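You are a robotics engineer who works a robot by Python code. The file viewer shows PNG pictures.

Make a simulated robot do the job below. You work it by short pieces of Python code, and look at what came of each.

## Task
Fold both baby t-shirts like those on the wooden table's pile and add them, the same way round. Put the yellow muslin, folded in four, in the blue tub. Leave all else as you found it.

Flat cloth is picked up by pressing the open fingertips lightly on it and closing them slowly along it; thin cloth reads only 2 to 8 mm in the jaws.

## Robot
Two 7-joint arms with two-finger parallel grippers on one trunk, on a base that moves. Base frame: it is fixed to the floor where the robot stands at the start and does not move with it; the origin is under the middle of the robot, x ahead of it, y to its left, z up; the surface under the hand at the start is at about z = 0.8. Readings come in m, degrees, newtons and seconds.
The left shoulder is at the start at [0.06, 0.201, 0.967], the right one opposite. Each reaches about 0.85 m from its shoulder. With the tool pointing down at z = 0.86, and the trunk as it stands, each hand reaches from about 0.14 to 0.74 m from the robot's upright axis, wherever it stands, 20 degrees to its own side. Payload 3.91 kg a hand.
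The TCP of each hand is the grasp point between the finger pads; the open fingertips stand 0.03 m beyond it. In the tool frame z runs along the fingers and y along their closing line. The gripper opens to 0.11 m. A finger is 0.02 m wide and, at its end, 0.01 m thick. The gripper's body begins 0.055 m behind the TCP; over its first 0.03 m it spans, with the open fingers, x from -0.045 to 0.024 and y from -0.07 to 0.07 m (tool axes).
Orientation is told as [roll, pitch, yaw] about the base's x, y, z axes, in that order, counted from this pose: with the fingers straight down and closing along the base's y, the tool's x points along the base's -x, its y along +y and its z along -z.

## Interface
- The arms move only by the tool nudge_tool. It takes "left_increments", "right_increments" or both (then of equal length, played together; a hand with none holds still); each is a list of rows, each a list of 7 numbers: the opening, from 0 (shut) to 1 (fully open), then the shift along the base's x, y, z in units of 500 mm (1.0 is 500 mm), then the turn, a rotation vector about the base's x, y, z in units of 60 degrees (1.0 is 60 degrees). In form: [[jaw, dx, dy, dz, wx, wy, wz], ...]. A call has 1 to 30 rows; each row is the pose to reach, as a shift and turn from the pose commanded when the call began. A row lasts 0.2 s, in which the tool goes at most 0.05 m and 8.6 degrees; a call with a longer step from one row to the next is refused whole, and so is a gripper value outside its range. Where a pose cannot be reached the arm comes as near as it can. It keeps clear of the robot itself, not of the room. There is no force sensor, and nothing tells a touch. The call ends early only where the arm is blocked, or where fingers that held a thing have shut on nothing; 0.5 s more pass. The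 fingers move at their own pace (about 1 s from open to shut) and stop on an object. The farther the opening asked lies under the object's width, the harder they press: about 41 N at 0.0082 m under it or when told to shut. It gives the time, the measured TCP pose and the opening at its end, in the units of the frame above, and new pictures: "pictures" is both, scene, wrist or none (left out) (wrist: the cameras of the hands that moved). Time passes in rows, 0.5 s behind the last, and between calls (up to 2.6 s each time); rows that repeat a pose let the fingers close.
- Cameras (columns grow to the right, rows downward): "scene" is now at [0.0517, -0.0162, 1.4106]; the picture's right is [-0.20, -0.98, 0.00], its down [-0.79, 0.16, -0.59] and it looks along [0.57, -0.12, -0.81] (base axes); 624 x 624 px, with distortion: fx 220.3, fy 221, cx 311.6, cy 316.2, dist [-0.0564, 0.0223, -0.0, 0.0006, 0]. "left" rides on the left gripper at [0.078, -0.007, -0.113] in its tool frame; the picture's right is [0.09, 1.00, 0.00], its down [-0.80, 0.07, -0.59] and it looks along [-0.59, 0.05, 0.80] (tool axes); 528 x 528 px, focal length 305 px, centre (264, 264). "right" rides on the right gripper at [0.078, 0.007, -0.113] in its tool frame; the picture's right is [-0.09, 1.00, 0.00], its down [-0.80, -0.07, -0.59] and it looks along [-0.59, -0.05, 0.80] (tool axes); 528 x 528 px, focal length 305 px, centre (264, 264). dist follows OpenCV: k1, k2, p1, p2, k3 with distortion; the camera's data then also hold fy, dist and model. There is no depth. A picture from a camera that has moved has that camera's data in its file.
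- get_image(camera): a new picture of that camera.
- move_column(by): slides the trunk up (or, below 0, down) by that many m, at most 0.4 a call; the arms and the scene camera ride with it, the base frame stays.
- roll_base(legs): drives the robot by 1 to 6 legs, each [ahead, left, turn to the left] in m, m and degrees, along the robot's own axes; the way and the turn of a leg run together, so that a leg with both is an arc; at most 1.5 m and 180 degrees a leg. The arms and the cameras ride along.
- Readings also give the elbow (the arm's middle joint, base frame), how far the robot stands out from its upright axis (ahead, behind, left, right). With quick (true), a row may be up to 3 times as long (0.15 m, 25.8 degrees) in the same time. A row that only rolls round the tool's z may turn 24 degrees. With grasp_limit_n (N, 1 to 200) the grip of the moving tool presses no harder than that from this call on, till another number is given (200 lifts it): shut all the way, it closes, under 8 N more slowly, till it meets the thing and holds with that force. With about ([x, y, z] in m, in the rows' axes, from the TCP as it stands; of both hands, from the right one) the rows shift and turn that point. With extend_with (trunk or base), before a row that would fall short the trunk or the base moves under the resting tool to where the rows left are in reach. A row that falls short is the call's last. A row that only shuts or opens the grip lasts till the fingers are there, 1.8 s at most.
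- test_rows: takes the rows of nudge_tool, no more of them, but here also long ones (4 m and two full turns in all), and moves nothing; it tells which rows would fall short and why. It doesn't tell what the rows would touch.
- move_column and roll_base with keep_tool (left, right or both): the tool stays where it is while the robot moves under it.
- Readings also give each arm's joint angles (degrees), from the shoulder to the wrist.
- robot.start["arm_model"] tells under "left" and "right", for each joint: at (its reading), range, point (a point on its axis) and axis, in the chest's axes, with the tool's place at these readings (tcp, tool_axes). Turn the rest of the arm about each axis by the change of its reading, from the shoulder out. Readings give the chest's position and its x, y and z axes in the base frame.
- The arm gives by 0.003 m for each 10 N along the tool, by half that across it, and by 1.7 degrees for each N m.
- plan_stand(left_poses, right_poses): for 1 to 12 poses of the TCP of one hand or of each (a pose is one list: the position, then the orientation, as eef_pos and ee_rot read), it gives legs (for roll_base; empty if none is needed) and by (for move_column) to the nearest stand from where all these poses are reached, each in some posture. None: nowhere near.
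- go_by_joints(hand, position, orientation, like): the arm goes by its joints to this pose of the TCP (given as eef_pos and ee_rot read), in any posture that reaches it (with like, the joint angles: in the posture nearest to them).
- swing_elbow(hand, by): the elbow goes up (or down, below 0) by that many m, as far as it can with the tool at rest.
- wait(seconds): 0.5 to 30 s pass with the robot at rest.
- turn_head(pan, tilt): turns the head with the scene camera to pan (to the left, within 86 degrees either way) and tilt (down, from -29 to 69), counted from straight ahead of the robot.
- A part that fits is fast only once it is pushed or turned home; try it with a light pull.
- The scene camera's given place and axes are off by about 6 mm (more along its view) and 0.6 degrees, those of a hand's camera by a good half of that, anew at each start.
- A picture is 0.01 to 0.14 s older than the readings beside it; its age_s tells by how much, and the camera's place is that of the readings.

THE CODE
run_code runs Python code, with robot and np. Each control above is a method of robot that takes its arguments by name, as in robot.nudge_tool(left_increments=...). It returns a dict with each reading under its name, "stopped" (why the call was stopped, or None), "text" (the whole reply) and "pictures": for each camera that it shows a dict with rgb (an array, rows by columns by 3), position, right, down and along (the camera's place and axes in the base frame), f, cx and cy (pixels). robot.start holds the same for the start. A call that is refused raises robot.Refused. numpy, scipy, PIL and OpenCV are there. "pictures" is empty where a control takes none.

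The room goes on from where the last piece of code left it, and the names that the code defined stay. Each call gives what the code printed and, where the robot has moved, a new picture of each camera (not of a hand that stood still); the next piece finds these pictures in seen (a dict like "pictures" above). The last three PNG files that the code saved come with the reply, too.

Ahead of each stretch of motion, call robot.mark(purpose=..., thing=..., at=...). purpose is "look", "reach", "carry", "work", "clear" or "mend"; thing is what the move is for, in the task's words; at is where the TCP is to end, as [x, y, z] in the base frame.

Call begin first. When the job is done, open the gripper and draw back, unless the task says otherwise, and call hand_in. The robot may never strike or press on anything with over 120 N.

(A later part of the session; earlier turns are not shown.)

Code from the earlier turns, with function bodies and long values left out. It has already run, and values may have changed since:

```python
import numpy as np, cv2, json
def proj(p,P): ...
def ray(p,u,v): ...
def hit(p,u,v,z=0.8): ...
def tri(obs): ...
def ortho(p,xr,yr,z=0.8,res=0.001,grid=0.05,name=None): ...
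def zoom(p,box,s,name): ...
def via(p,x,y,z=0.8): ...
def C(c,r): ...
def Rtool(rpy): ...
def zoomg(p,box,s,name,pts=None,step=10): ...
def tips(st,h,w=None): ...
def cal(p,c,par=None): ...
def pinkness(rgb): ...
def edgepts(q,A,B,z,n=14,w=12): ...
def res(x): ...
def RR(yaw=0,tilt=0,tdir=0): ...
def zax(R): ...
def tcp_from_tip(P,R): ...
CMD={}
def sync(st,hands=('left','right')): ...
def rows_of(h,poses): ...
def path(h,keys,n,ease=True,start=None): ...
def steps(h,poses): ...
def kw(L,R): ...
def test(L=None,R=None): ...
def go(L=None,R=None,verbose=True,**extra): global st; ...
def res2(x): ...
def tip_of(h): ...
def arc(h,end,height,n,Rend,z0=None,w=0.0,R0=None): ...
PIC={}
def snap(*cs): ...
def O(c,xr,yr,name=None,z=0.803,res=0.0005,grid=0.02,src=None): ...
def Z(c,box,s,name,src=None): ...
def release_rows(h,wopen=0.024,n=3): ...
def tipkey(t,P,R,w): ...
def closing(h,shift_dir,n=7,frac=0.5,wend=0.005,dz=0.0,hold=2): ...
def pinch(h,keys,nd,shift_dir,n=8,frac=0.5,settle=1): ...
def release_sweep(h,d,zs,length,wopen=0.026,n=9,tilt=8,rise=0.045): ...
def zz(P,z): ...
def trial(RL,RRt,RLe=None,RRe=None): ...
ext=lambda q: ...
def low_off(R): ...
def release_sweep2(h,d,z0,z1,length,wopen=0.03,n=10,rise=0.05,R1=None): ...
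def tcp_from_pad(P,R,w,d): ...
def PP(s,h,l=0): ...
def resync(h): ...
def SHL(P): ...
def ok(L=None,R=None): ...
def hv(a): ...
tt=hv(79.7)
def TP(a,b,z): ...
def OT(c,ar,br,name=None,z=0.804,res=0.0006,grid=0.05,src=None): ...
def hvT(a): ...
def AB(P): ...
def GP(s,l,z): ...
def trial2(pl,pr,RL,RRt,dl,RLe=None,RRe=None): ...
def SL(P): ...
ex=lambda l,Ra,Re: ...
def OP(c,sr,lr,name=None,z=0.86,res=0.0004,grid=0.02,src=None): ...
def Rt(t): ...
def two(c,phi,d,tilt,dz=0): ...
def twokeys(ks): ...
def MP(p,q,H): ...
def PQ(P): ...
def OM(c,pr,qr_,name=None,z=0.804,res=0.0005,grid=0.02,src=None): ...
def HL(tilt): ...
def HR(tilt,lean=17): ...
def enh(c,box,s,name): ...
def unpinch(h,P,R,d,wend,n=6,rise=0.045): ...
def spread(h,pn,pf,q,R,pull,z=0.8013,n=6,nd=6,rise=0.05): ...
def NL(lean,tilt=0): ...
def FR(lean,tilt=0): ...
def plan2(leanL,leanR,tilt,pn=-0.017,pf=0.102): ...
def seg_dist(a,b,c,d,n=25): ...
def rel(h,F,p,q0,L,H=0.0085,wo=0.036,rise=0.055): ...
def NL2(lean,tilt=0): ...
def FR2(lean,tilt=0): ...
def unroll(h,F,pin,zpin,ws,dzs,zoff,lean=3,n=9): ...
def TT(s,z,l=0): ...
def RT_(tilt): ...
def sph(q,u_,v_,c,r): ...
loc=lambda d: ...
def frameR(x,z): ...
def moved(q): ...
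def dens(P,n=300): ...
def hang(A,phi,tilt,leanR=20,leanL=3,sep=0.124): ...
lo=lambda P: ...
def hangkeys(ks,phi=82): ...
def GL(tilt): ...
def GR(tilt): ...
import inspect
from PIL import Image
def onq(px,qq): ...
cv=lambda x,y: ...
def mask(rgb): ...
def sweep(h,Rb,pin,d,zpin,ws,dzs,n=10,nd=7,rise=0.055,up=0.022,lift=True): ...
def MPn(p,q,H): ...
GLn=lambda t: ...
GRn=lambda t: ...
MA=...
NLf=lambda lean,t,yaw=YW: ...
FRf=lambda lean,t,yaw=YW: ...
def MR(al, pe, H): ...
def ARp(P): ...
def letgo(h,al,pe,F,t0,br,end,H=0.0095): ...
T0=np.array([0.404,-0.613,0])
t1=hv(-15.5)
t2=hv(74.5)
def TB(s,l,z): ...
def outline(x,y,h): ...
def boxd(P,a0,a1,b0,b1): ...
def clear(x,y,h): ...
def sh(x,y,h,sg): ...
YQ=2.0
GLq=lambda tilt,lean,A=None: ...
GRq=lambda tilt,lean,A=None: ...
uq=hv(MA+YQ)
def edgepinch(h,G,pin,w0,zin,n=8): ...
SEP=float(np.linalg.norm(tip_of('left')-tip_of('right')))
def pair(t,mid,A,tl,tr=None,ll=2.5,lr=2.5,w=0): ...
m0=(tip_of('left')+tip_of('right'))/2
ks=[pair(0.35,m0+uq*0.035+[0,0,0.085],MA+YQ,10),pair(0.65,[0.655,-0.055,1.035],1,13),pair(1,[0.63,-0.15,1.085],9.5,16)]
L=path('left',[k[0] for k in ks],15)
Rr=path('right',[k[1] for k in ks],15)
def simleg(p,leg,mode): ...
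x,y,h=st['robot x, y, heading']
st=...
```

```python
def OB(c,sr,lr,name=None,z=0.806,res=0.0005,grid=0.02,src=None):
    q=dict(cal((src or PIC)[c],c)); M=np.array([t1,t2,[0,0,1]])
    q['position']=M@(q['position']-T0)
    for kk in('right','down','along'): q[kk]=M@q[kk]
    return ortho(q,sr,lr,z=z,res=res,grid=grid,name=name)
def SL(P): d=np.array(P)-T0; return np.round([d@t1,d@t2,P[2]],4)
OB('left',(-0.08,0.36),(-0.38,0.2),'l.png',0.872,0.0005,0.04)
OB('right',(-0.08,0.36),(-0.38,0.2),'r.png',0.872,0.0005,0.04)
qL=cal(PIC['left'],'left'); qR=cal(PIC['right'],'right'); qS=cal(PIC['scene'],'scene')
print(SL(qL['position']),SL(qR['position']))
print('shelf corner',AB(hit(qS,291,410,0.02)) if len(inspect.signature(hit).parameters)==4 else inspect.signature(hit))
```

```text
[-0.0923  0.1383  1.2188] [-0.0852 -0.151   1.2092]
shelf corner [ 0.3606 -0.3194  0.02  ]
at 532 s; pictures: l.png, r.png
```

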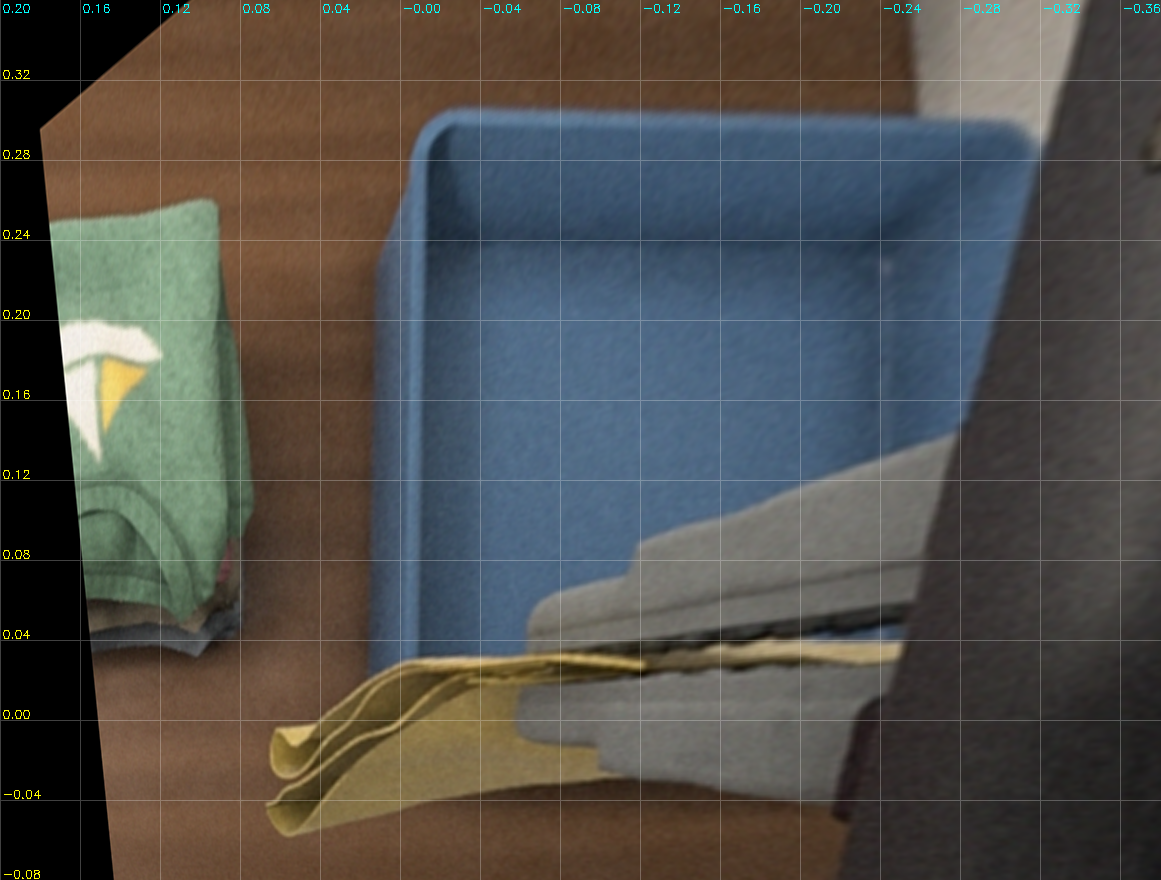

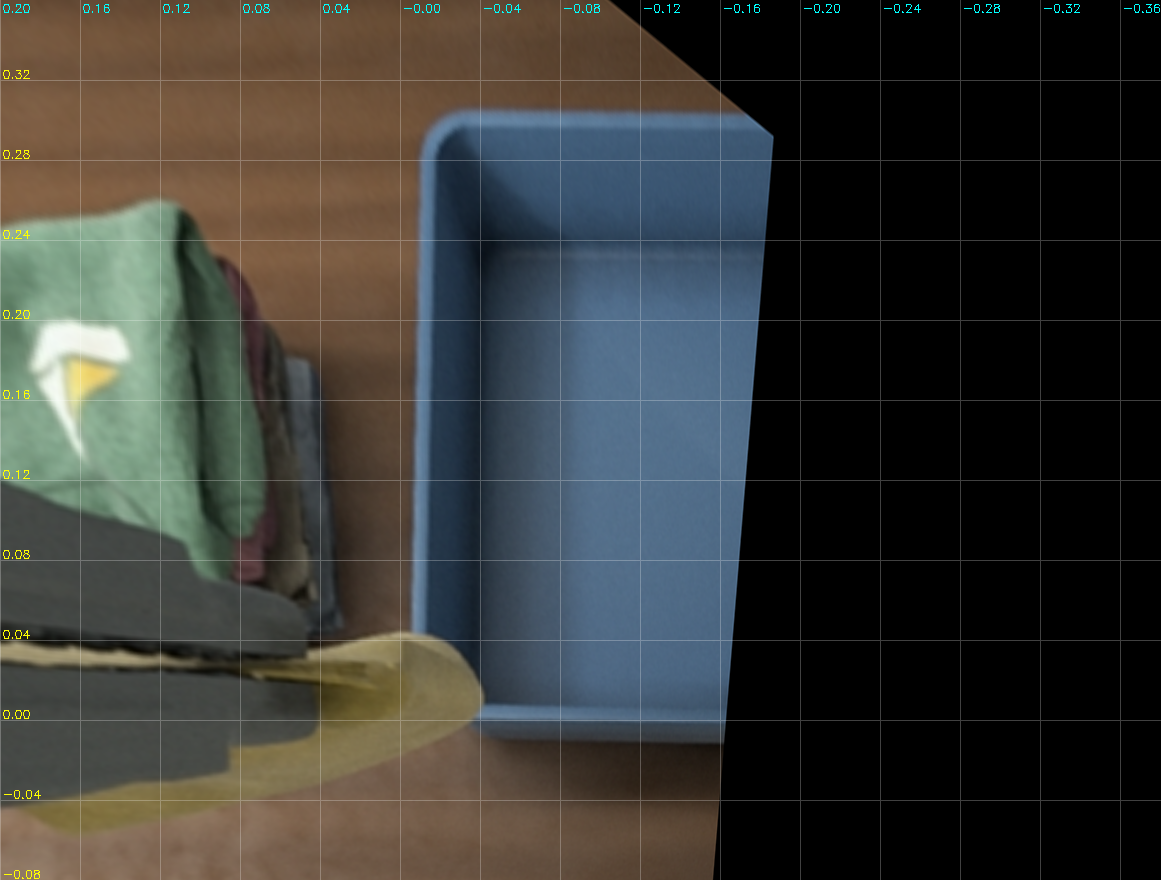

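```python
AT=-15.5; LL=-0.062
def toolpts(p,R,w):
    X=-R.apply([1,0,0.]); Y=R.apply([0,1,0.]); Zt=zax(R); P=[]
    for z in np.linspace(-0.055,0.03,12):
        th=np.interp(z,[-0.055,0.012,0.016,0.03],[0.026,0.016,0.011,0.01])
        for x in(-0.01,0.01):
            for y in(w/2,w/2+th,-w/2,-w/2-th): P.append((x,y,z))
    for z in np.linspace(-0.125,-0.055,8):
        for x in np.linspace(-0.045,0.024 if z>-0.086 else 0.045,5):
            for y in np.linspace(-0.07,0.07,15): P.append((x,y,z))
    for c,r in(((0.078,0,-0.113),0.028),((0.10,0,-0.135),0.025)):
        for d in np.array([[i,j,k] for i in(-1,0,1) for j in(-1,0,1) for k in(-1,0,1) if(i,j,k)!=(0,0,0)],float): P.append(np.array(c)+r*d/np.linalg.norm(d))
    P=np.array(P); return np.array(p)+P[:,:1]*X+P[:,1:2]*Y+P[:,2:]*Zt
def bd(Q,lo,hi):
    d=np.maximum(np.array(lo)-Q,Q-np.array(hi)); return np.where((d>0).any(1),np.linalg.norm(np.maximum(d,0),axis=1),d.max(1)).min()
def tubclear(row):
    W=toolpts(*row); Q=np.c_[(W-T0)@t1,(W-T0)@t2,W[:,2]]
    return np.array([bd(Q,(-0.001,-0.325,0.7),(0.009,-0.004,0.873)),bd(Q,(0,-0.016,0.7),(0.305,-0.004,0.873)),bd(Q,(0,-0.325,0.7),(0.305,-0.312,0.873)),bd(Q,(0.03,0.065,0.7),(0.27,0.25,0.893)),(W@tt).min()+0.895,Q[:,2].min()-0.811])
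def lay(t,s,z,tl,tr,ll,sep=None,w=0):
    sep=SEP-0.0003*(ll-2.5) if sep is None else sep
    Rl=GLq(tl,ll,AT); Rg=GRq(tr,2.5,AT)
    return tipkey(t,TB(s,LL,z),Rl,w),tipkey(t,TB(s,LL-sep,z),Rg,w)
k1=[lay(0.35,0.05,1.075,29,27,6),lay(0.7,0.15,1.04,45,40,11),lay(1,0.203,0.972,54,47,14)]
L1_=path('left',[k[0] for k in k1],16); R1_=path('right',[k[1] for k in k1],16)
k2=[lay(0.2,0.192,0.938,52,46,14),lay(0.45,0.160,0.908,45,41,12),lay(0.72,0.118,0.868,35,33,9),lay(1,0.080,0.837,24,24,7)]
L2_=path('left',[k[0] for k in k2],13,start=L1_[-1]); R2_=path('right',[k[1] for k in k2],13,start=R1_[-1])
print('front left right pile wall floor')
print(np.round(np.min([tubclear(r) for r in L1_+L2_],0),3),np.round(np.min([tubclear(r) for r in R1_+R2_],0),3))
print(ok(L1_+L2_,R1_+R2_))
```

```text
front left right pile wall floor
[0.013 0.017 0.217 0.046 0.258 0.02 ] [0.017 0.124 0.076 0.203 0.048 0.021]
True
at 532 s; pictures: scene
```

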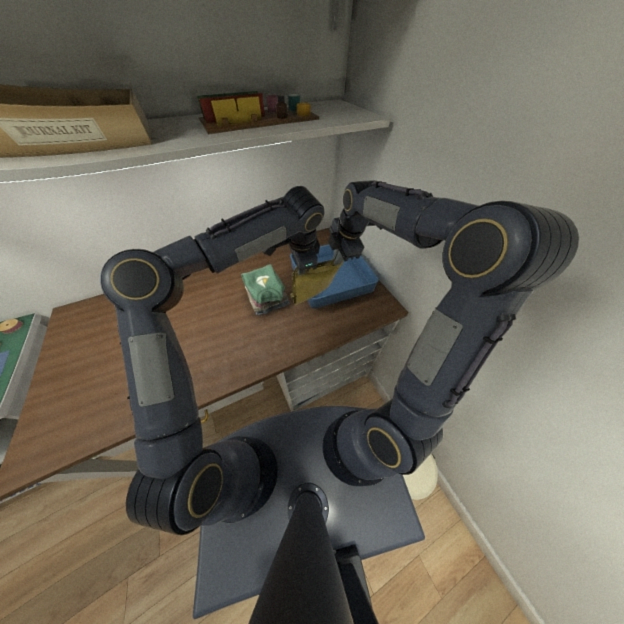

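```python
robot.mark(purpose='carry',thing='yellow muslin',at=list(L1_[-1][0]))
go(L1_,R1_)
print(st['left_elbow'],st['right_elbow'],st['chest position'])
snap('scene','left','right')
Z('scene',(250,200,420,330),6,'s.png')
Image.fromarray(PIC['left']['rgb']).crop((0,0,528,330)).rotate(180).resize((1056,660),Image.BICUBIC).save('l.png')
Image.fromarray(PIC['right']['rgb']).crop((0,0,528,330)).rotate(180).resize((1056,660),Image.BICUBIC).save('r.png')
```

```text
left pos [0.5626, -0.7146, 0.9882] err mm [-0.4 -0.4 -0.3] rot [54.9, -8.0, -116.9] w 0.004 q [-24.5, 88.5, 31.9, 25.3, -93.8, 42.1, -23.4]
right pos [0.5319, -0.8327, 0.9923] err mm [0.5 1.2 0.5] rot [-47.0, -1.5, 76.4] w 0.0027 q [8.3, 58.6, -0.3, 49.0, 3.5, 26.3, -119.9]
[0.296, -0.336, 1.144] [0.12, -0.666, 1.239] [-0.0649, -0.2506, 1.0871]
at 537 s; pictures: scene, right, left, s.png, l.png, r.png
```

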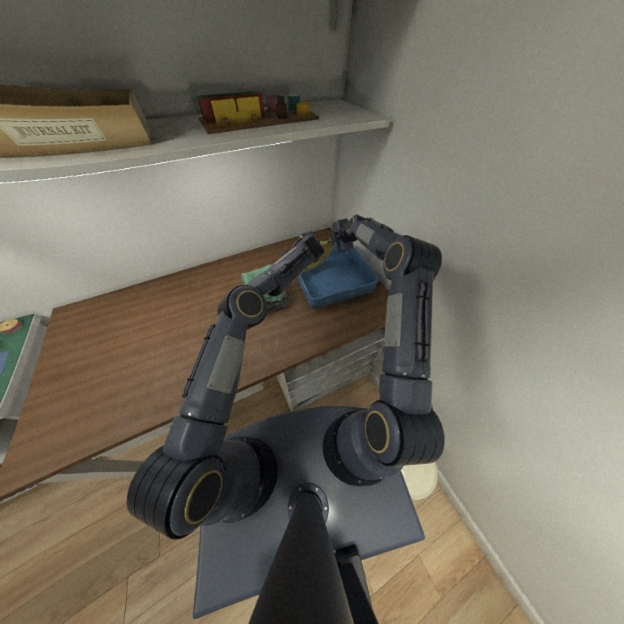

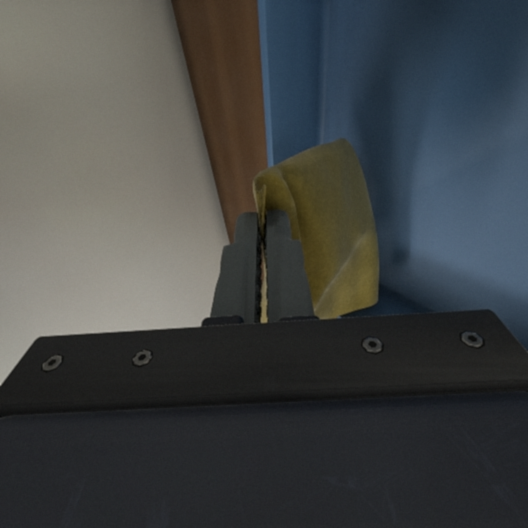

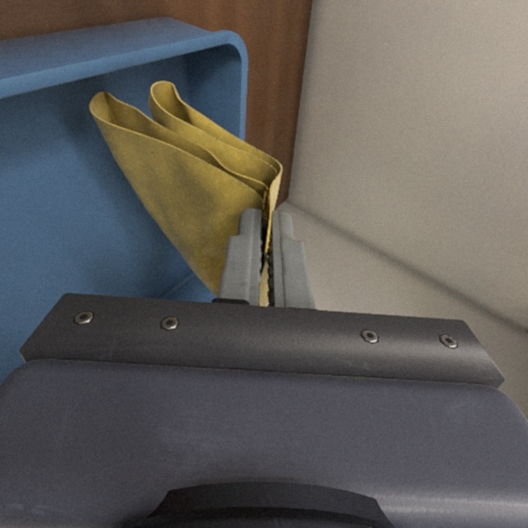

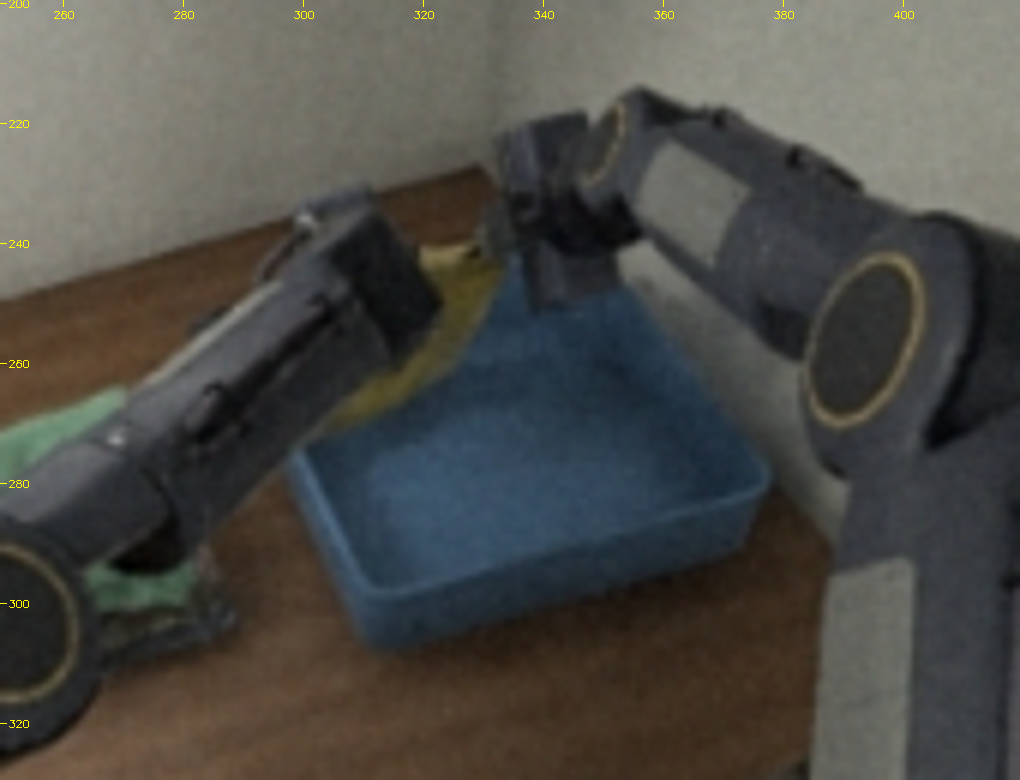

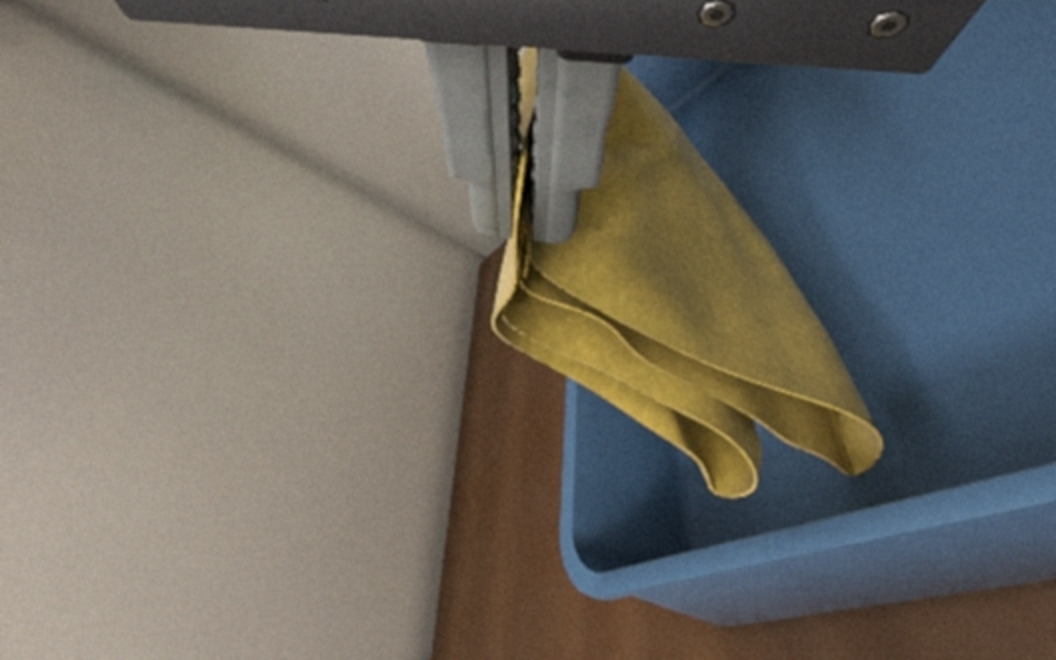

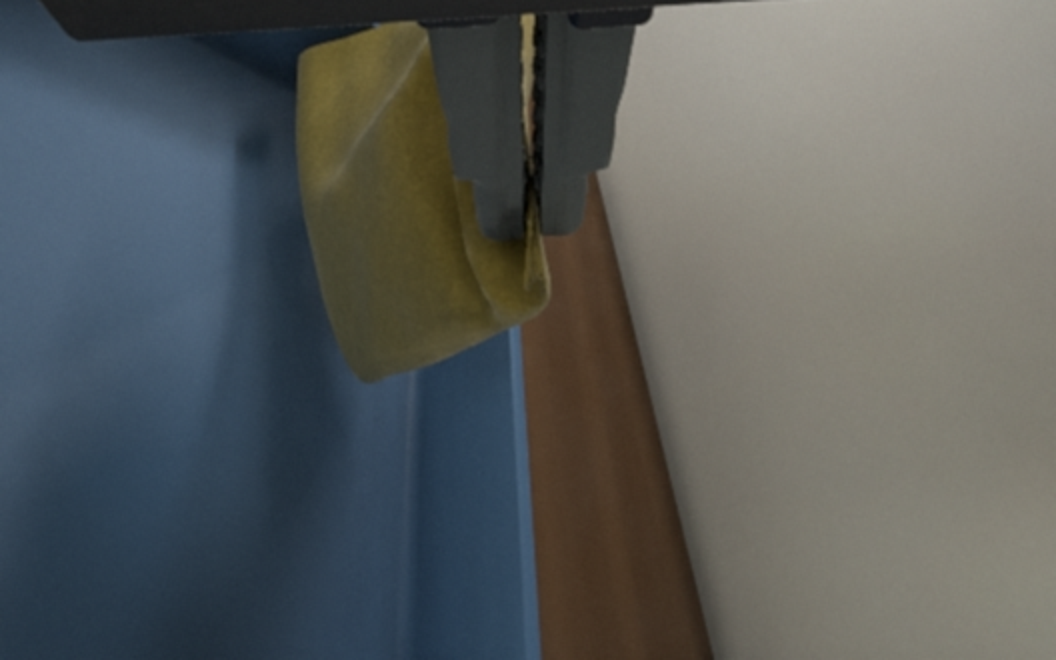

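```python
qL=cal(PIC['left'],'left'); qR=cal(PIC['right'],'right')
X,e=tri([(qL,91,104),(qR,377,303)]); print(SL(X),e)
def ons(q,u,v,s):
    d=ray(q,u,v); o=np.array(q['position']); t=(s-(o-T0)@t1)/(d@t1); return SL(o+t*d)
print('right bottom',[ons(qR,343,139,s) for s in(0.2,0.21,0.22)])
print('far floor line',[ons(qR,321,v,0.292) for v in(30,80,130)],[ons(qR,325,30,0.297)])
print('far rim',[ons(qR,266,v,0.297) for v in(30,)],[ons(qR,271,150,0.297)])
```

```text
[ 0.1906 -0.0349  0.8478] [array([-1.1,  0.2]), array([-0.6, -0.1])]
right bottom [array([ 0.2   , -0.2047,  0.9125]), array([ 0.21  , -0.1992,  0.8975]), array([ 0.22  , -0.1937,  0.8824])]
far floor line [array([ 0.292 , -0.2483,  0.8166]), array([ 0.292 , -0.2139,  0.8146]), array([ 0.292 , -0.1723,  0.8122])] [array([ 0.297 , -0.2477,  0.8049])]
far rim [array([ 0.297 , -0.2525,  0.8717])] [array([ 0.297 , -0.1703,  0.8745])]
at 537 s; pictures: none, as the robot has not moved
```

```python
k2=[lay(0.16,0.207,0.940,55,48,15),lay(0.30,0.187,0.928,51,45,13),lay(0.50,0.145,0.917,43,40,11),lay(0.76,0.104,0.878,33,32,9),lay(1,0.074,0.837,24,24,7)]
L2_=path('left',[k[0] for k in k2],17); R2_=path('right',[k[1] for k in k2],17)
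cl=np.min([tubclear(r) for r in L2_+R2_],0); print(np.round(cl,3))
if ok(L2_,R2_) and cl.min()>0.01:
    robot.mark(purpose='carry',thing='yellow muslin',at=list(L2_[-1][0]))
    go(L2_,R2_)
    print(st['left_elbow'],st['right_elbow'],st['chest position'])
    snap('scene','left','right')
    Z('scene',(250,200,420,330),6,'s.png')
    OB('left',(-0.02,0.3),(-0.26,0.04),'l.png',0.811,0.0004)
    OB('right',(-0.02,0.3),(-0.30,0.0),'r.png',0.811,0.0004)
```

```text
[0.017 0.021 0.076 0.046 0.048 0.02 ]
left pos [0.4479, -0.686, 0.8636] err mm [-0.5 -0.   0.3] rot [24.0, -6.4, -108.3] w 0.004 q [-23.8, 93.2, 39.5, 31.7, -78.8, 60.7, -24.7]
right pos [0.4157, -0.8028, 0.8637] err mm [0.1 1.2 0.2] rot [-24.0, -2.5, 75.7] w 0.0027 q [8.3, 57.4, -9.6, 66.9, 1.9, 30.4, -117.2]
[0.296, -0.342, 1.116] [0.116, -0.666, 1.244] [-0.0651, -0.2508, 1.0865]
at 541 s; pictures: scene, right, left, s.png, l.png, r.png
```

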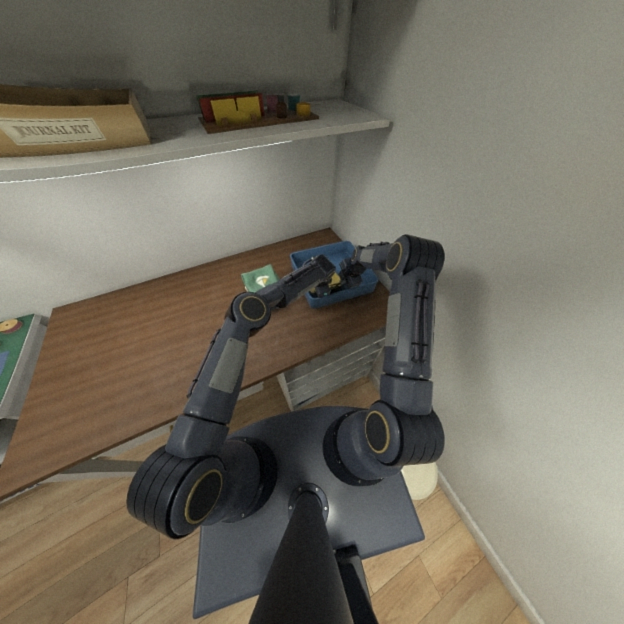

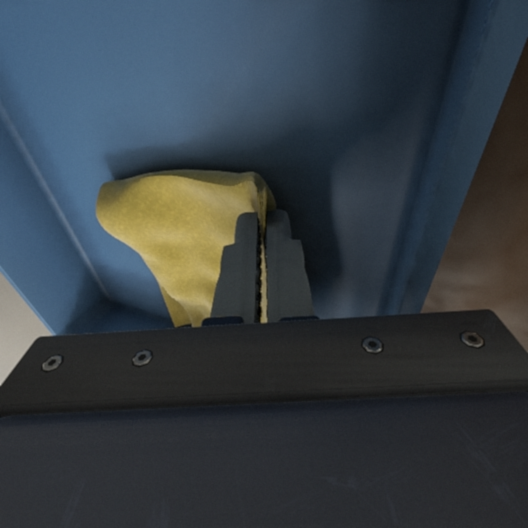

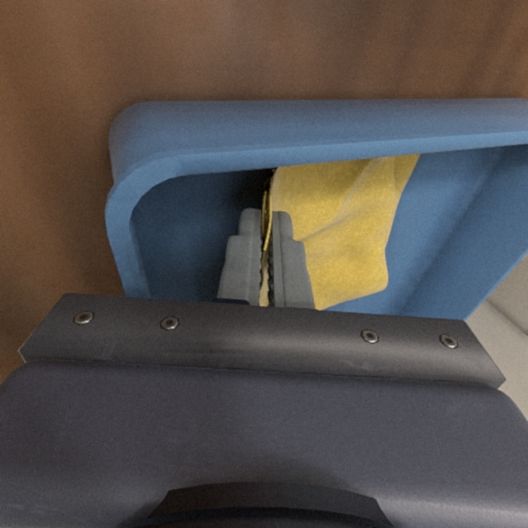

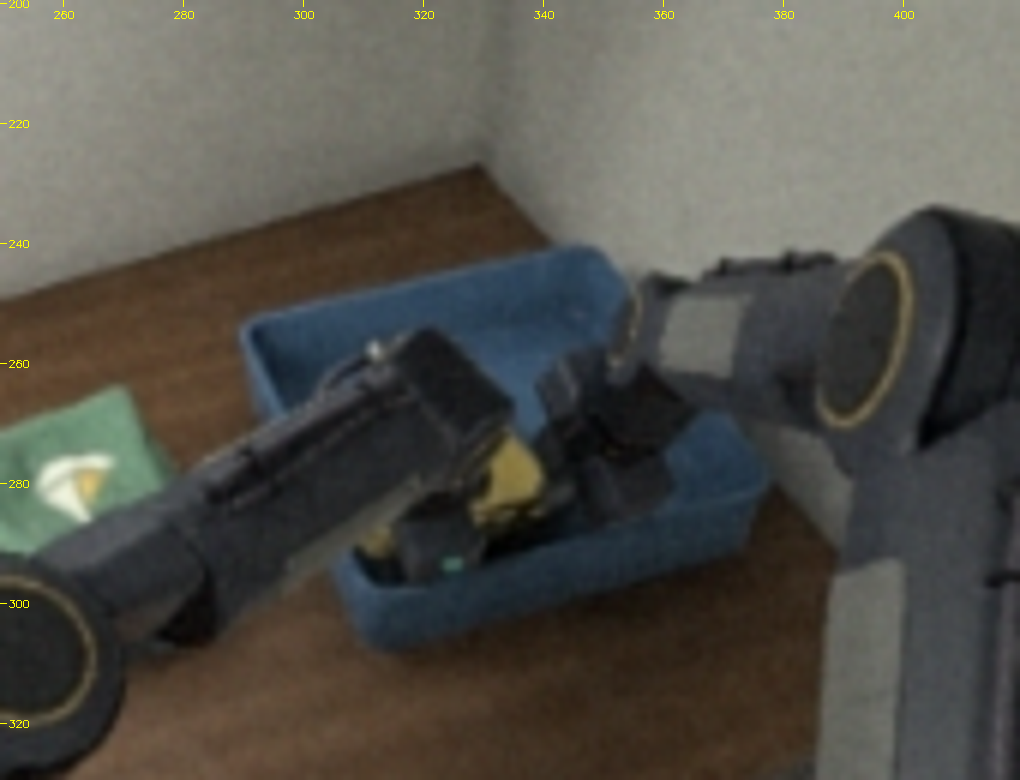

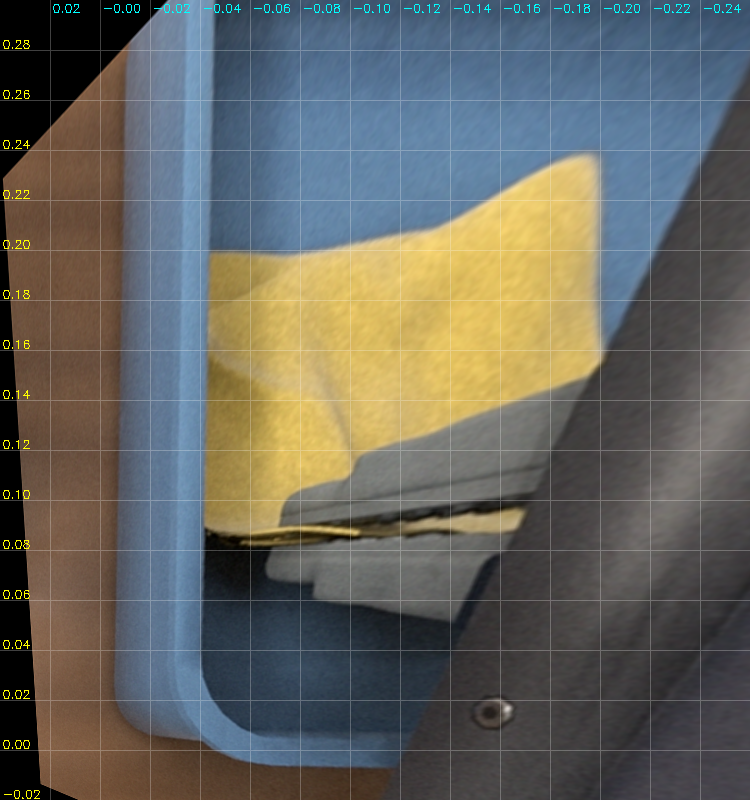

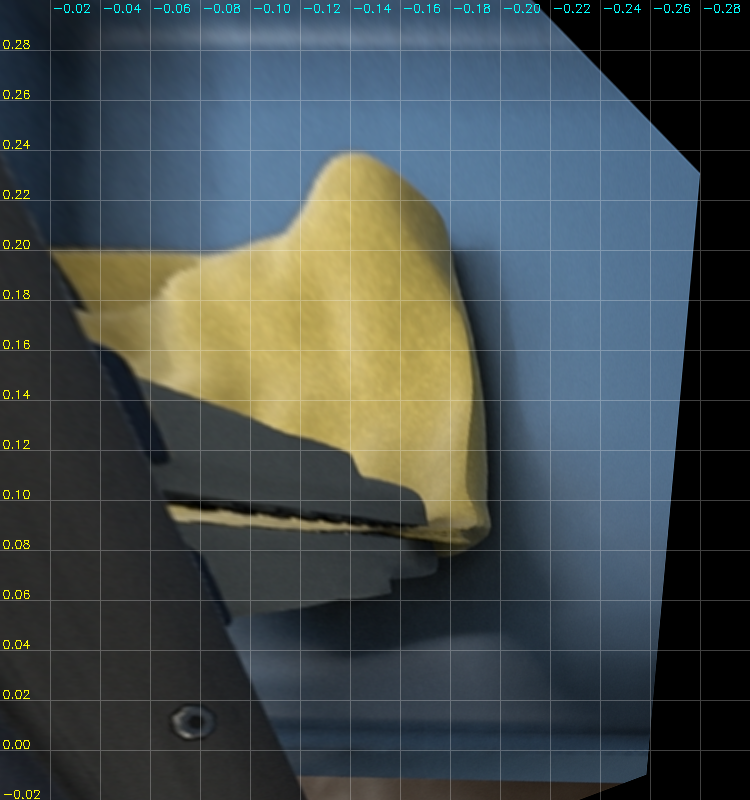

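```python
def rel(h):
    c=CMD[h]; R=c['R']; y=R.apply([0,1,0.]); y=y if y@t1>0 else -y; p=c['p']; rows=[]
    for w_ in(0.007,0.013,0.019,0.022,0.022): rows.append((p-y*(w_-0.003)/2+[0,0,0.1*w_],R,w_))
    return rows
L=rel('left'); Rr=rel('right')
pl,Rl,_=L[-1]; pr,Rg,_=Rr[-1]
L+=path('left',[(0.3,pl-zax(Rl)*0.045,Rl,0.022),tipkey(0.6,TB(0.02,-0.03,0.94),GLq(22,7,AT),0.03),tipkey(1,TB(-0.03,0.05,1.0),GLq(16,4,AT),0.05)],13,start=L[-1])
Rr+=path('right',[(0.3,pr-zax(Rg)*0.045,Rg,0.022),tipkey(0.6,TB(0.055,-0.165,0.92),GRq(18,2,AT),0.03),tipkey(1,TB(0.085,-0.125,0.95),GRq(9,0,AT),0.04)],13,start=Rr[-1])
cl=np.min([tubclear(r) for r in L+Rr],0); print(np.round(cl,3))
if ok(L,Rr) and cl.min()>0.006:
    robot.mark(purpose='clear',thing='yellow muslin',at=list(L[-1][0]))
    go(L,Rr)
    snap('scene','left','right')
    Z('scene',(250,200,420,330),6,'s.png')
    OB('left',(-0.02,0.3),(-0.26,0.04),'l.png',0.811,0.0004)
    OB('right',(-0.02,0.3),(-0.28,0.02),'r.png',0.811,0.0004)
```

```text
[0.003 0.022 0.074 0.046 0.052 0.014]
at 541 s; pictures: scene
```

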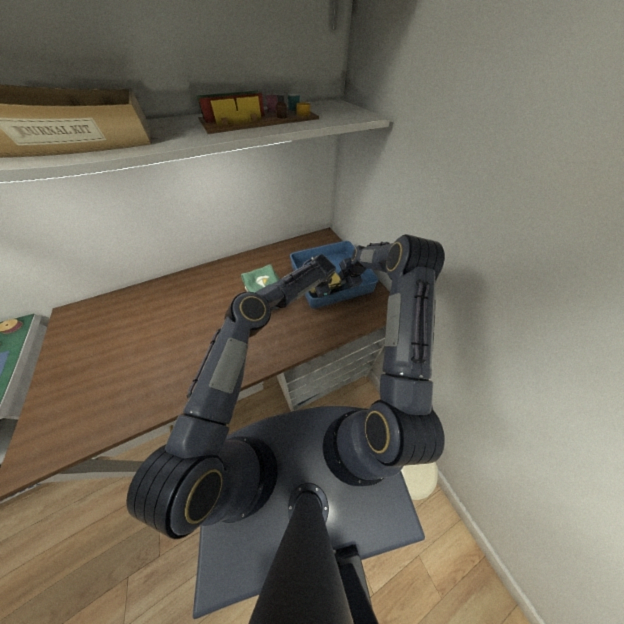

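```python
def rel(h):
    c=CMD[h]; R=c['R']; y=R.apply([0,1,0.]); y=y if y@t1>0 else -y; p=c['p']; rows=[]
    for w_ in(0.007,0.012,0.017,0.017,0.017): rows.append((p-y*(w_-0.003)*0.4+[0,0,0.1*w_],R,w_))
    return rows
L=rel('left'); Rr=rel('right')
pl,Rl,_=L[-1]; pr,Rg,_=Rr[-1]
L+=path('left',[(0.3,pl-zax(Rl)*0.03+[0,0,0.016],Rl,0.017),tipkey(0.6,TB(0.03,-0.03,0.94),GLq(22,7,AT),0.03),tipkey(1,TB(-0.03,0.05,1.0),GLq(16,4,AT),0.05)],13,start=L[-1])
Rr+=path('right',[(0.3,pr-zax(Rg)*0.03+[0,0,0.016],Rg,0.017),tipkey(0.6,TB(0.06,-0.165,0.92),GRq(18,2,AT),0.03),tipkey(1,TB(0.085,-0.125,0.95),GRq(9,0,AT),0.04)],13,start=Rr[-1])
cl=np.min([tubclear(r) for r in L+Rr],0); print(np.round(cl,3))
if ok(L,Rr) and cl.min()>0.008:
    robot.mark(purpose='clear',thing='yellow muslin',at=list(L[-1][0]))
    go(L,Rr)
    snap('scene','left','right')
    Z('scene',(250,200,420,330),6,'s.png')
    OB('left',(-0.02,0.3),(-0.26,0.04),'l.png',0.811,0.0004)
    OB('right',(-0.02,0.3),(-0.28,0.02),'r.png',0.811,0.0004)
```

```text
[0.009 0.022 0.075 0.046 0.052 0.016]
left pos [0.3814, -0.5527, 1.0278] err mm [ 0.1  0.  -0. ] rot [15.8, -3.8, -106.6] w 0.0507 q [-11.8, 61.0, 48.2, 73.5, -69.6, 75.7, -12.4]
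right pos [0.4485, -0.7529, 0.9794] err mm [0.4 2.1 0.8] rot [-8.9, -0.1, 74.6] w 0.039 q [-6.3, 58.0, -18.5, 47.5, -2.5, 65.8, -102.5]
at 546 s; pictures: scene, right, left, s.png, l.png, r.png
```

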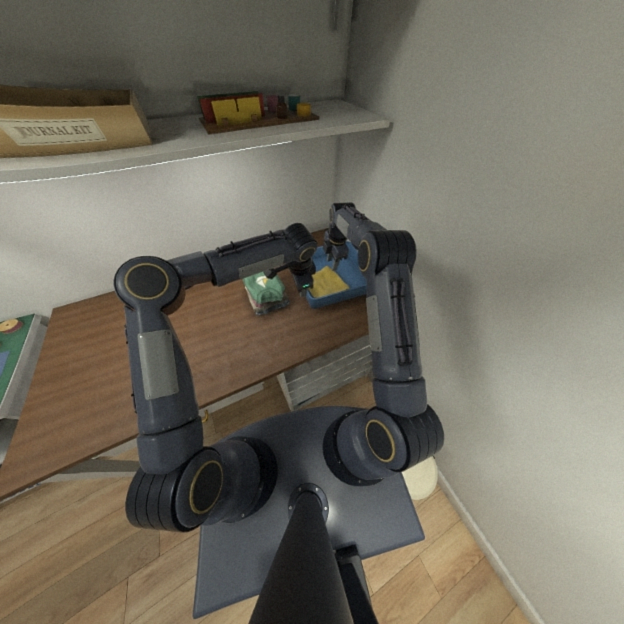

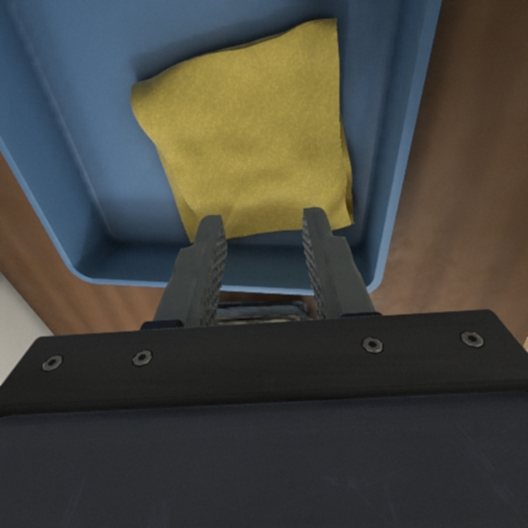

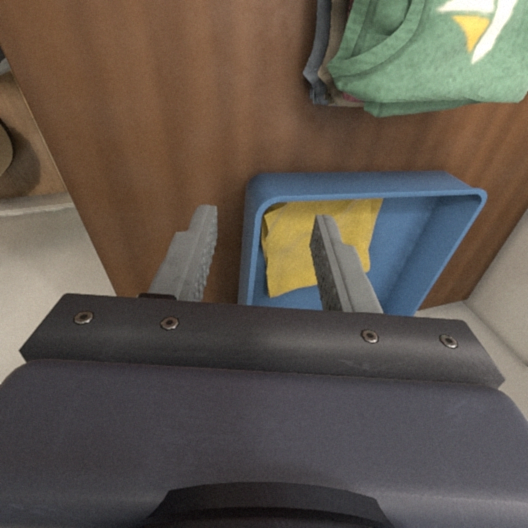

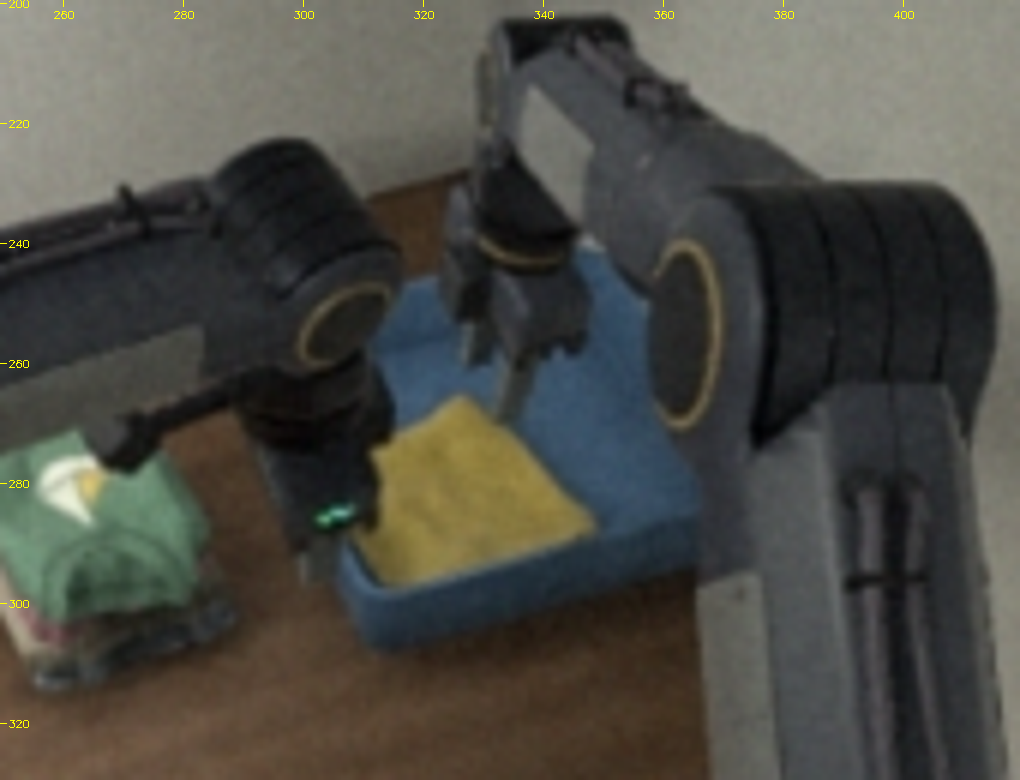

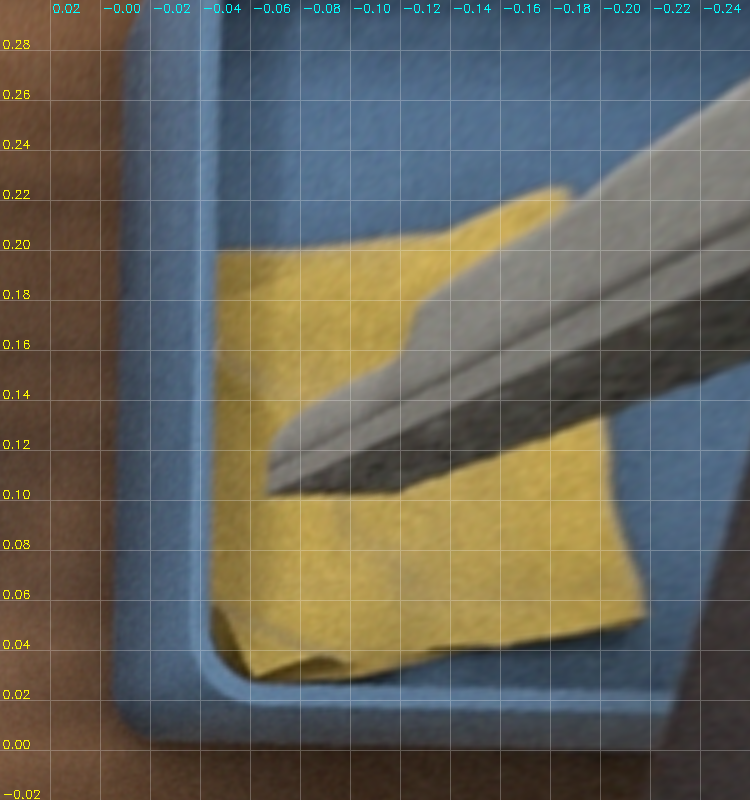

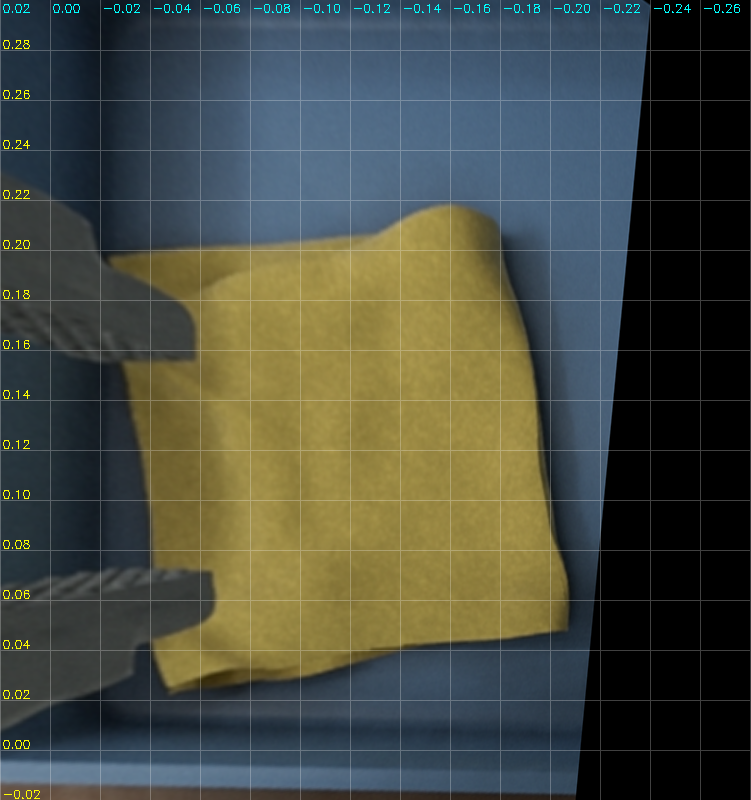

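```python
a=PIC['right']['rgb'].astype(float)/255; im=Image.fromarray((255*np.clip(a*1.35,0,1)**0.9).astype(np.uint8))
im.crop((100,0,400,270)).resize((1200,1080),Image.BICUBIC).save('r.png')
Image.fromarray(PIC['left']['rgb']).crop((230,0,528,310)).resize((1043,1085),Image.BICUBIC).save('l.png')
qL=cal(PIC['left'],'left'); qR=cal(PIC['right'],'right'); print(SL(qL['position']),SL(qR['position']))
```

```text
[-0.0752  0.1413  1.131 ] [ 0.058  -0.1994  1.0828]
at 546 s; pictures: r.png, l.png
```

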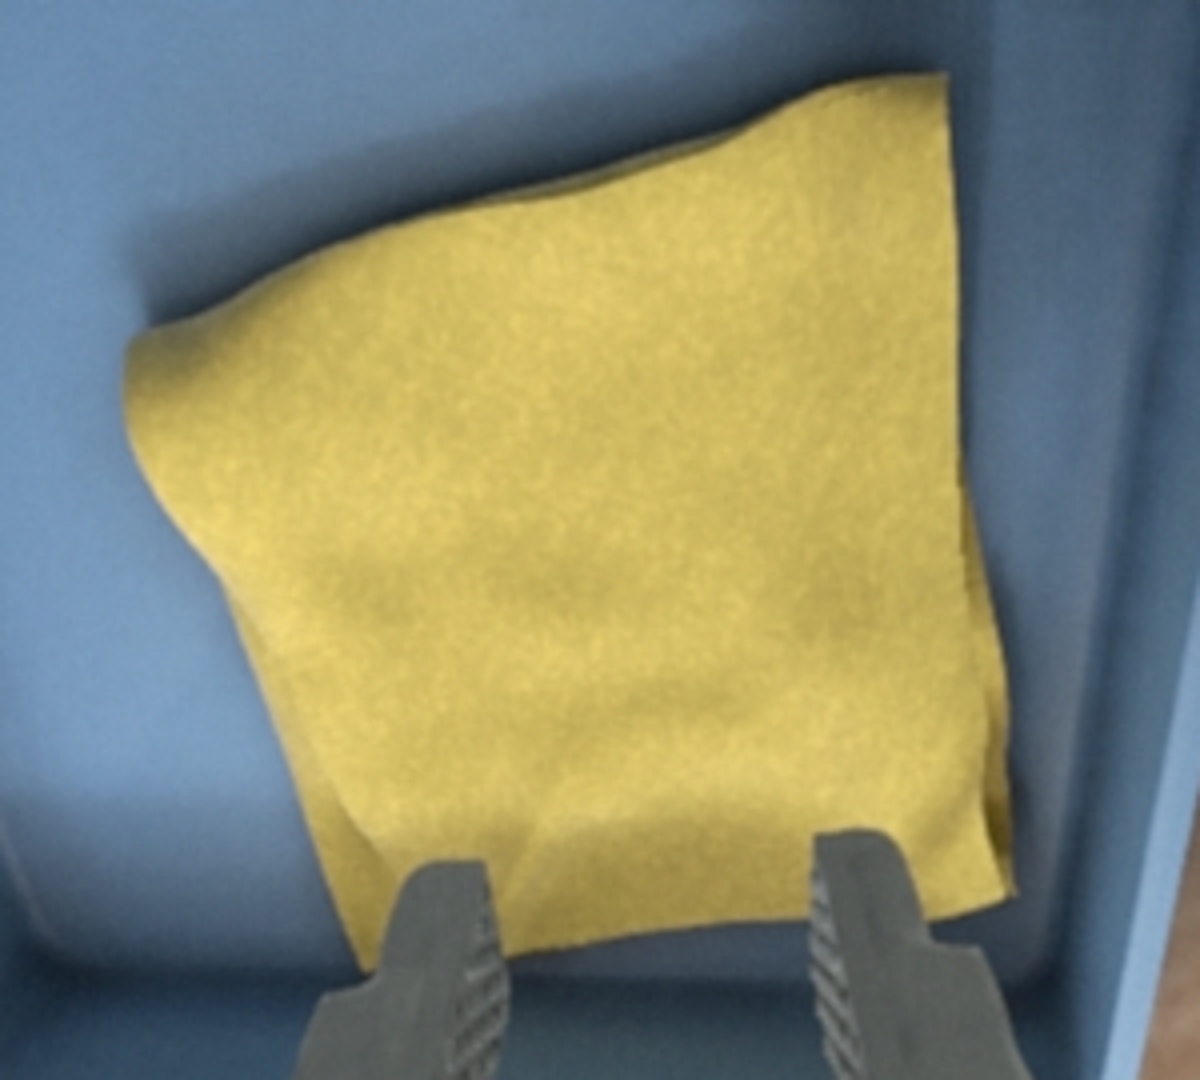

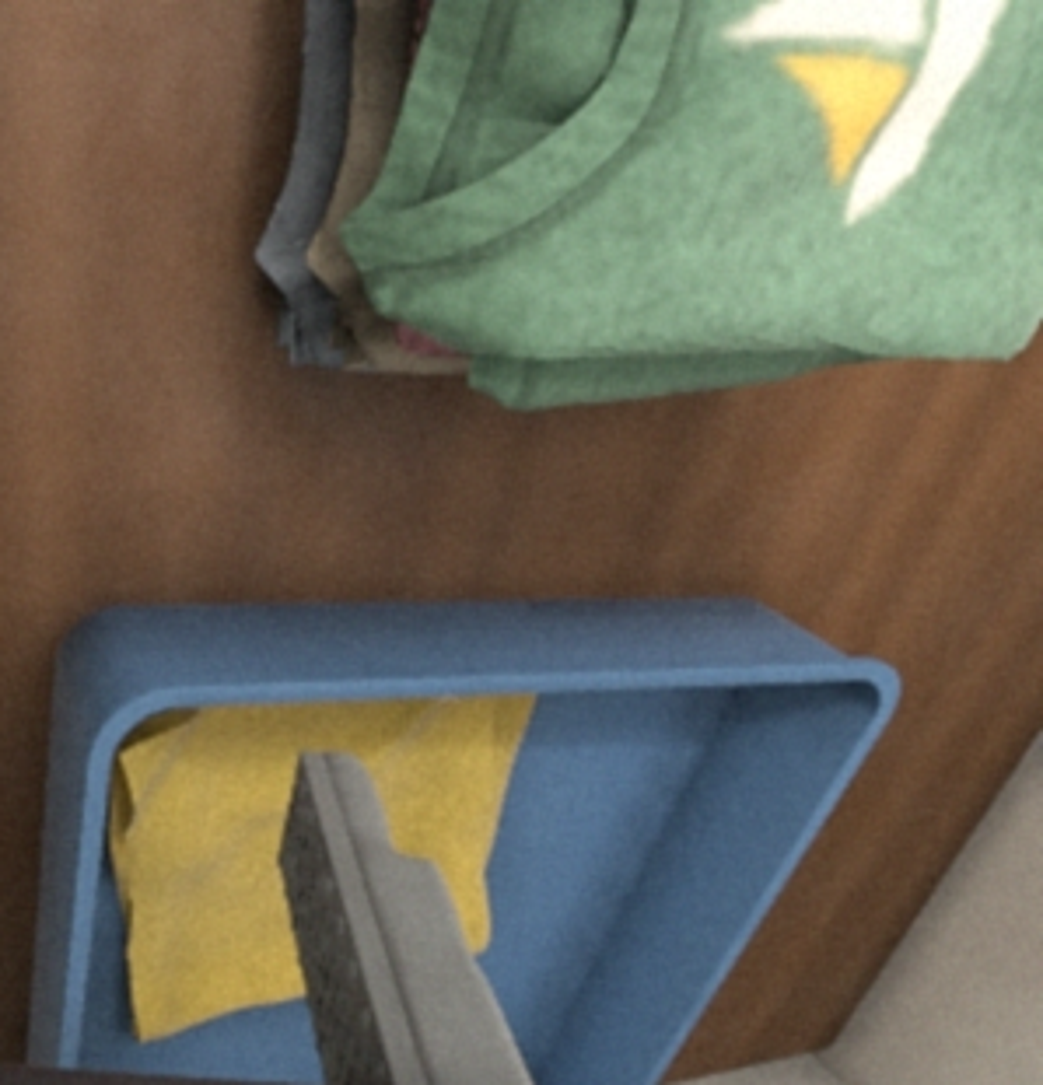

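```python
Rp=GRq(35,-3,AT)
P=TB(0.196,-0.167,0.8165)
Rr=path('right',[tipkey(0.62,P+[0,0,0.045]-t1*0.004,Rp,0.0),tipkey(1,P,Rp,0.0)],11); Rr+=[Rr[-1]]*3
Rr+=path('right',[tipkey(0.35,P+[0,0,0.05]-t1*0.01,Rp,0.0),tipkey(1,TB(0.10,-0.13,0.96),GRq(14,0,AT),0.07)],10,start=Rr[-1])
L=path('left',[tipkey(1,TB(-0.10,0.26,1.02),GLq(10,2,AT-5),0.11)],14); L+=[L[-1]]*(len(Rr)-len(L))
cl=np.min([tubclear(r) for r in Rr],0); print(np.round(cl,4))
if ok(L,Rr) and cl[:5].min()>0.008:
    robot.mark(purpose='work',thing='yellow muslin',at=list(Rr[10][0]))
    go(L,Rr)
    snap('scene','left','right')
    Z('scene',(220,200,420,330),6,'s.png')
    OB('right',(-0.02,0.3),(-0.28,0.02),'r.png',0.811,0.0004)
    Image.fromarray(PIC['left']['rgb']).resize((1056,1056),Image.BICUBIC).save('l.png')
```

```text
[ 0.0508  0.0996  0.0708  0.1792  0.073  -0.0015]
left pos [0.3729, -0.3326, 1.0481] err mm [ 0.1  0.4 -0.4] rot [10.2, -2.2, -110.9] w 0.1098 q [24.2, 34.3, 62.8, 107.8, -56.0, 70.0, -25.6]
right pos [0.4587, -0.7617, 0.9879] err mm [-0.2  1.4 -0.2] rot [-14.2, -0.2, 74.6] w 0.0695 q [-5.5, 56.5, -17.5, 48.9, -2.1, 60.6, -103.5]
at 552 s; pictures: scene, right, left, s.png, r.png, l.png
```

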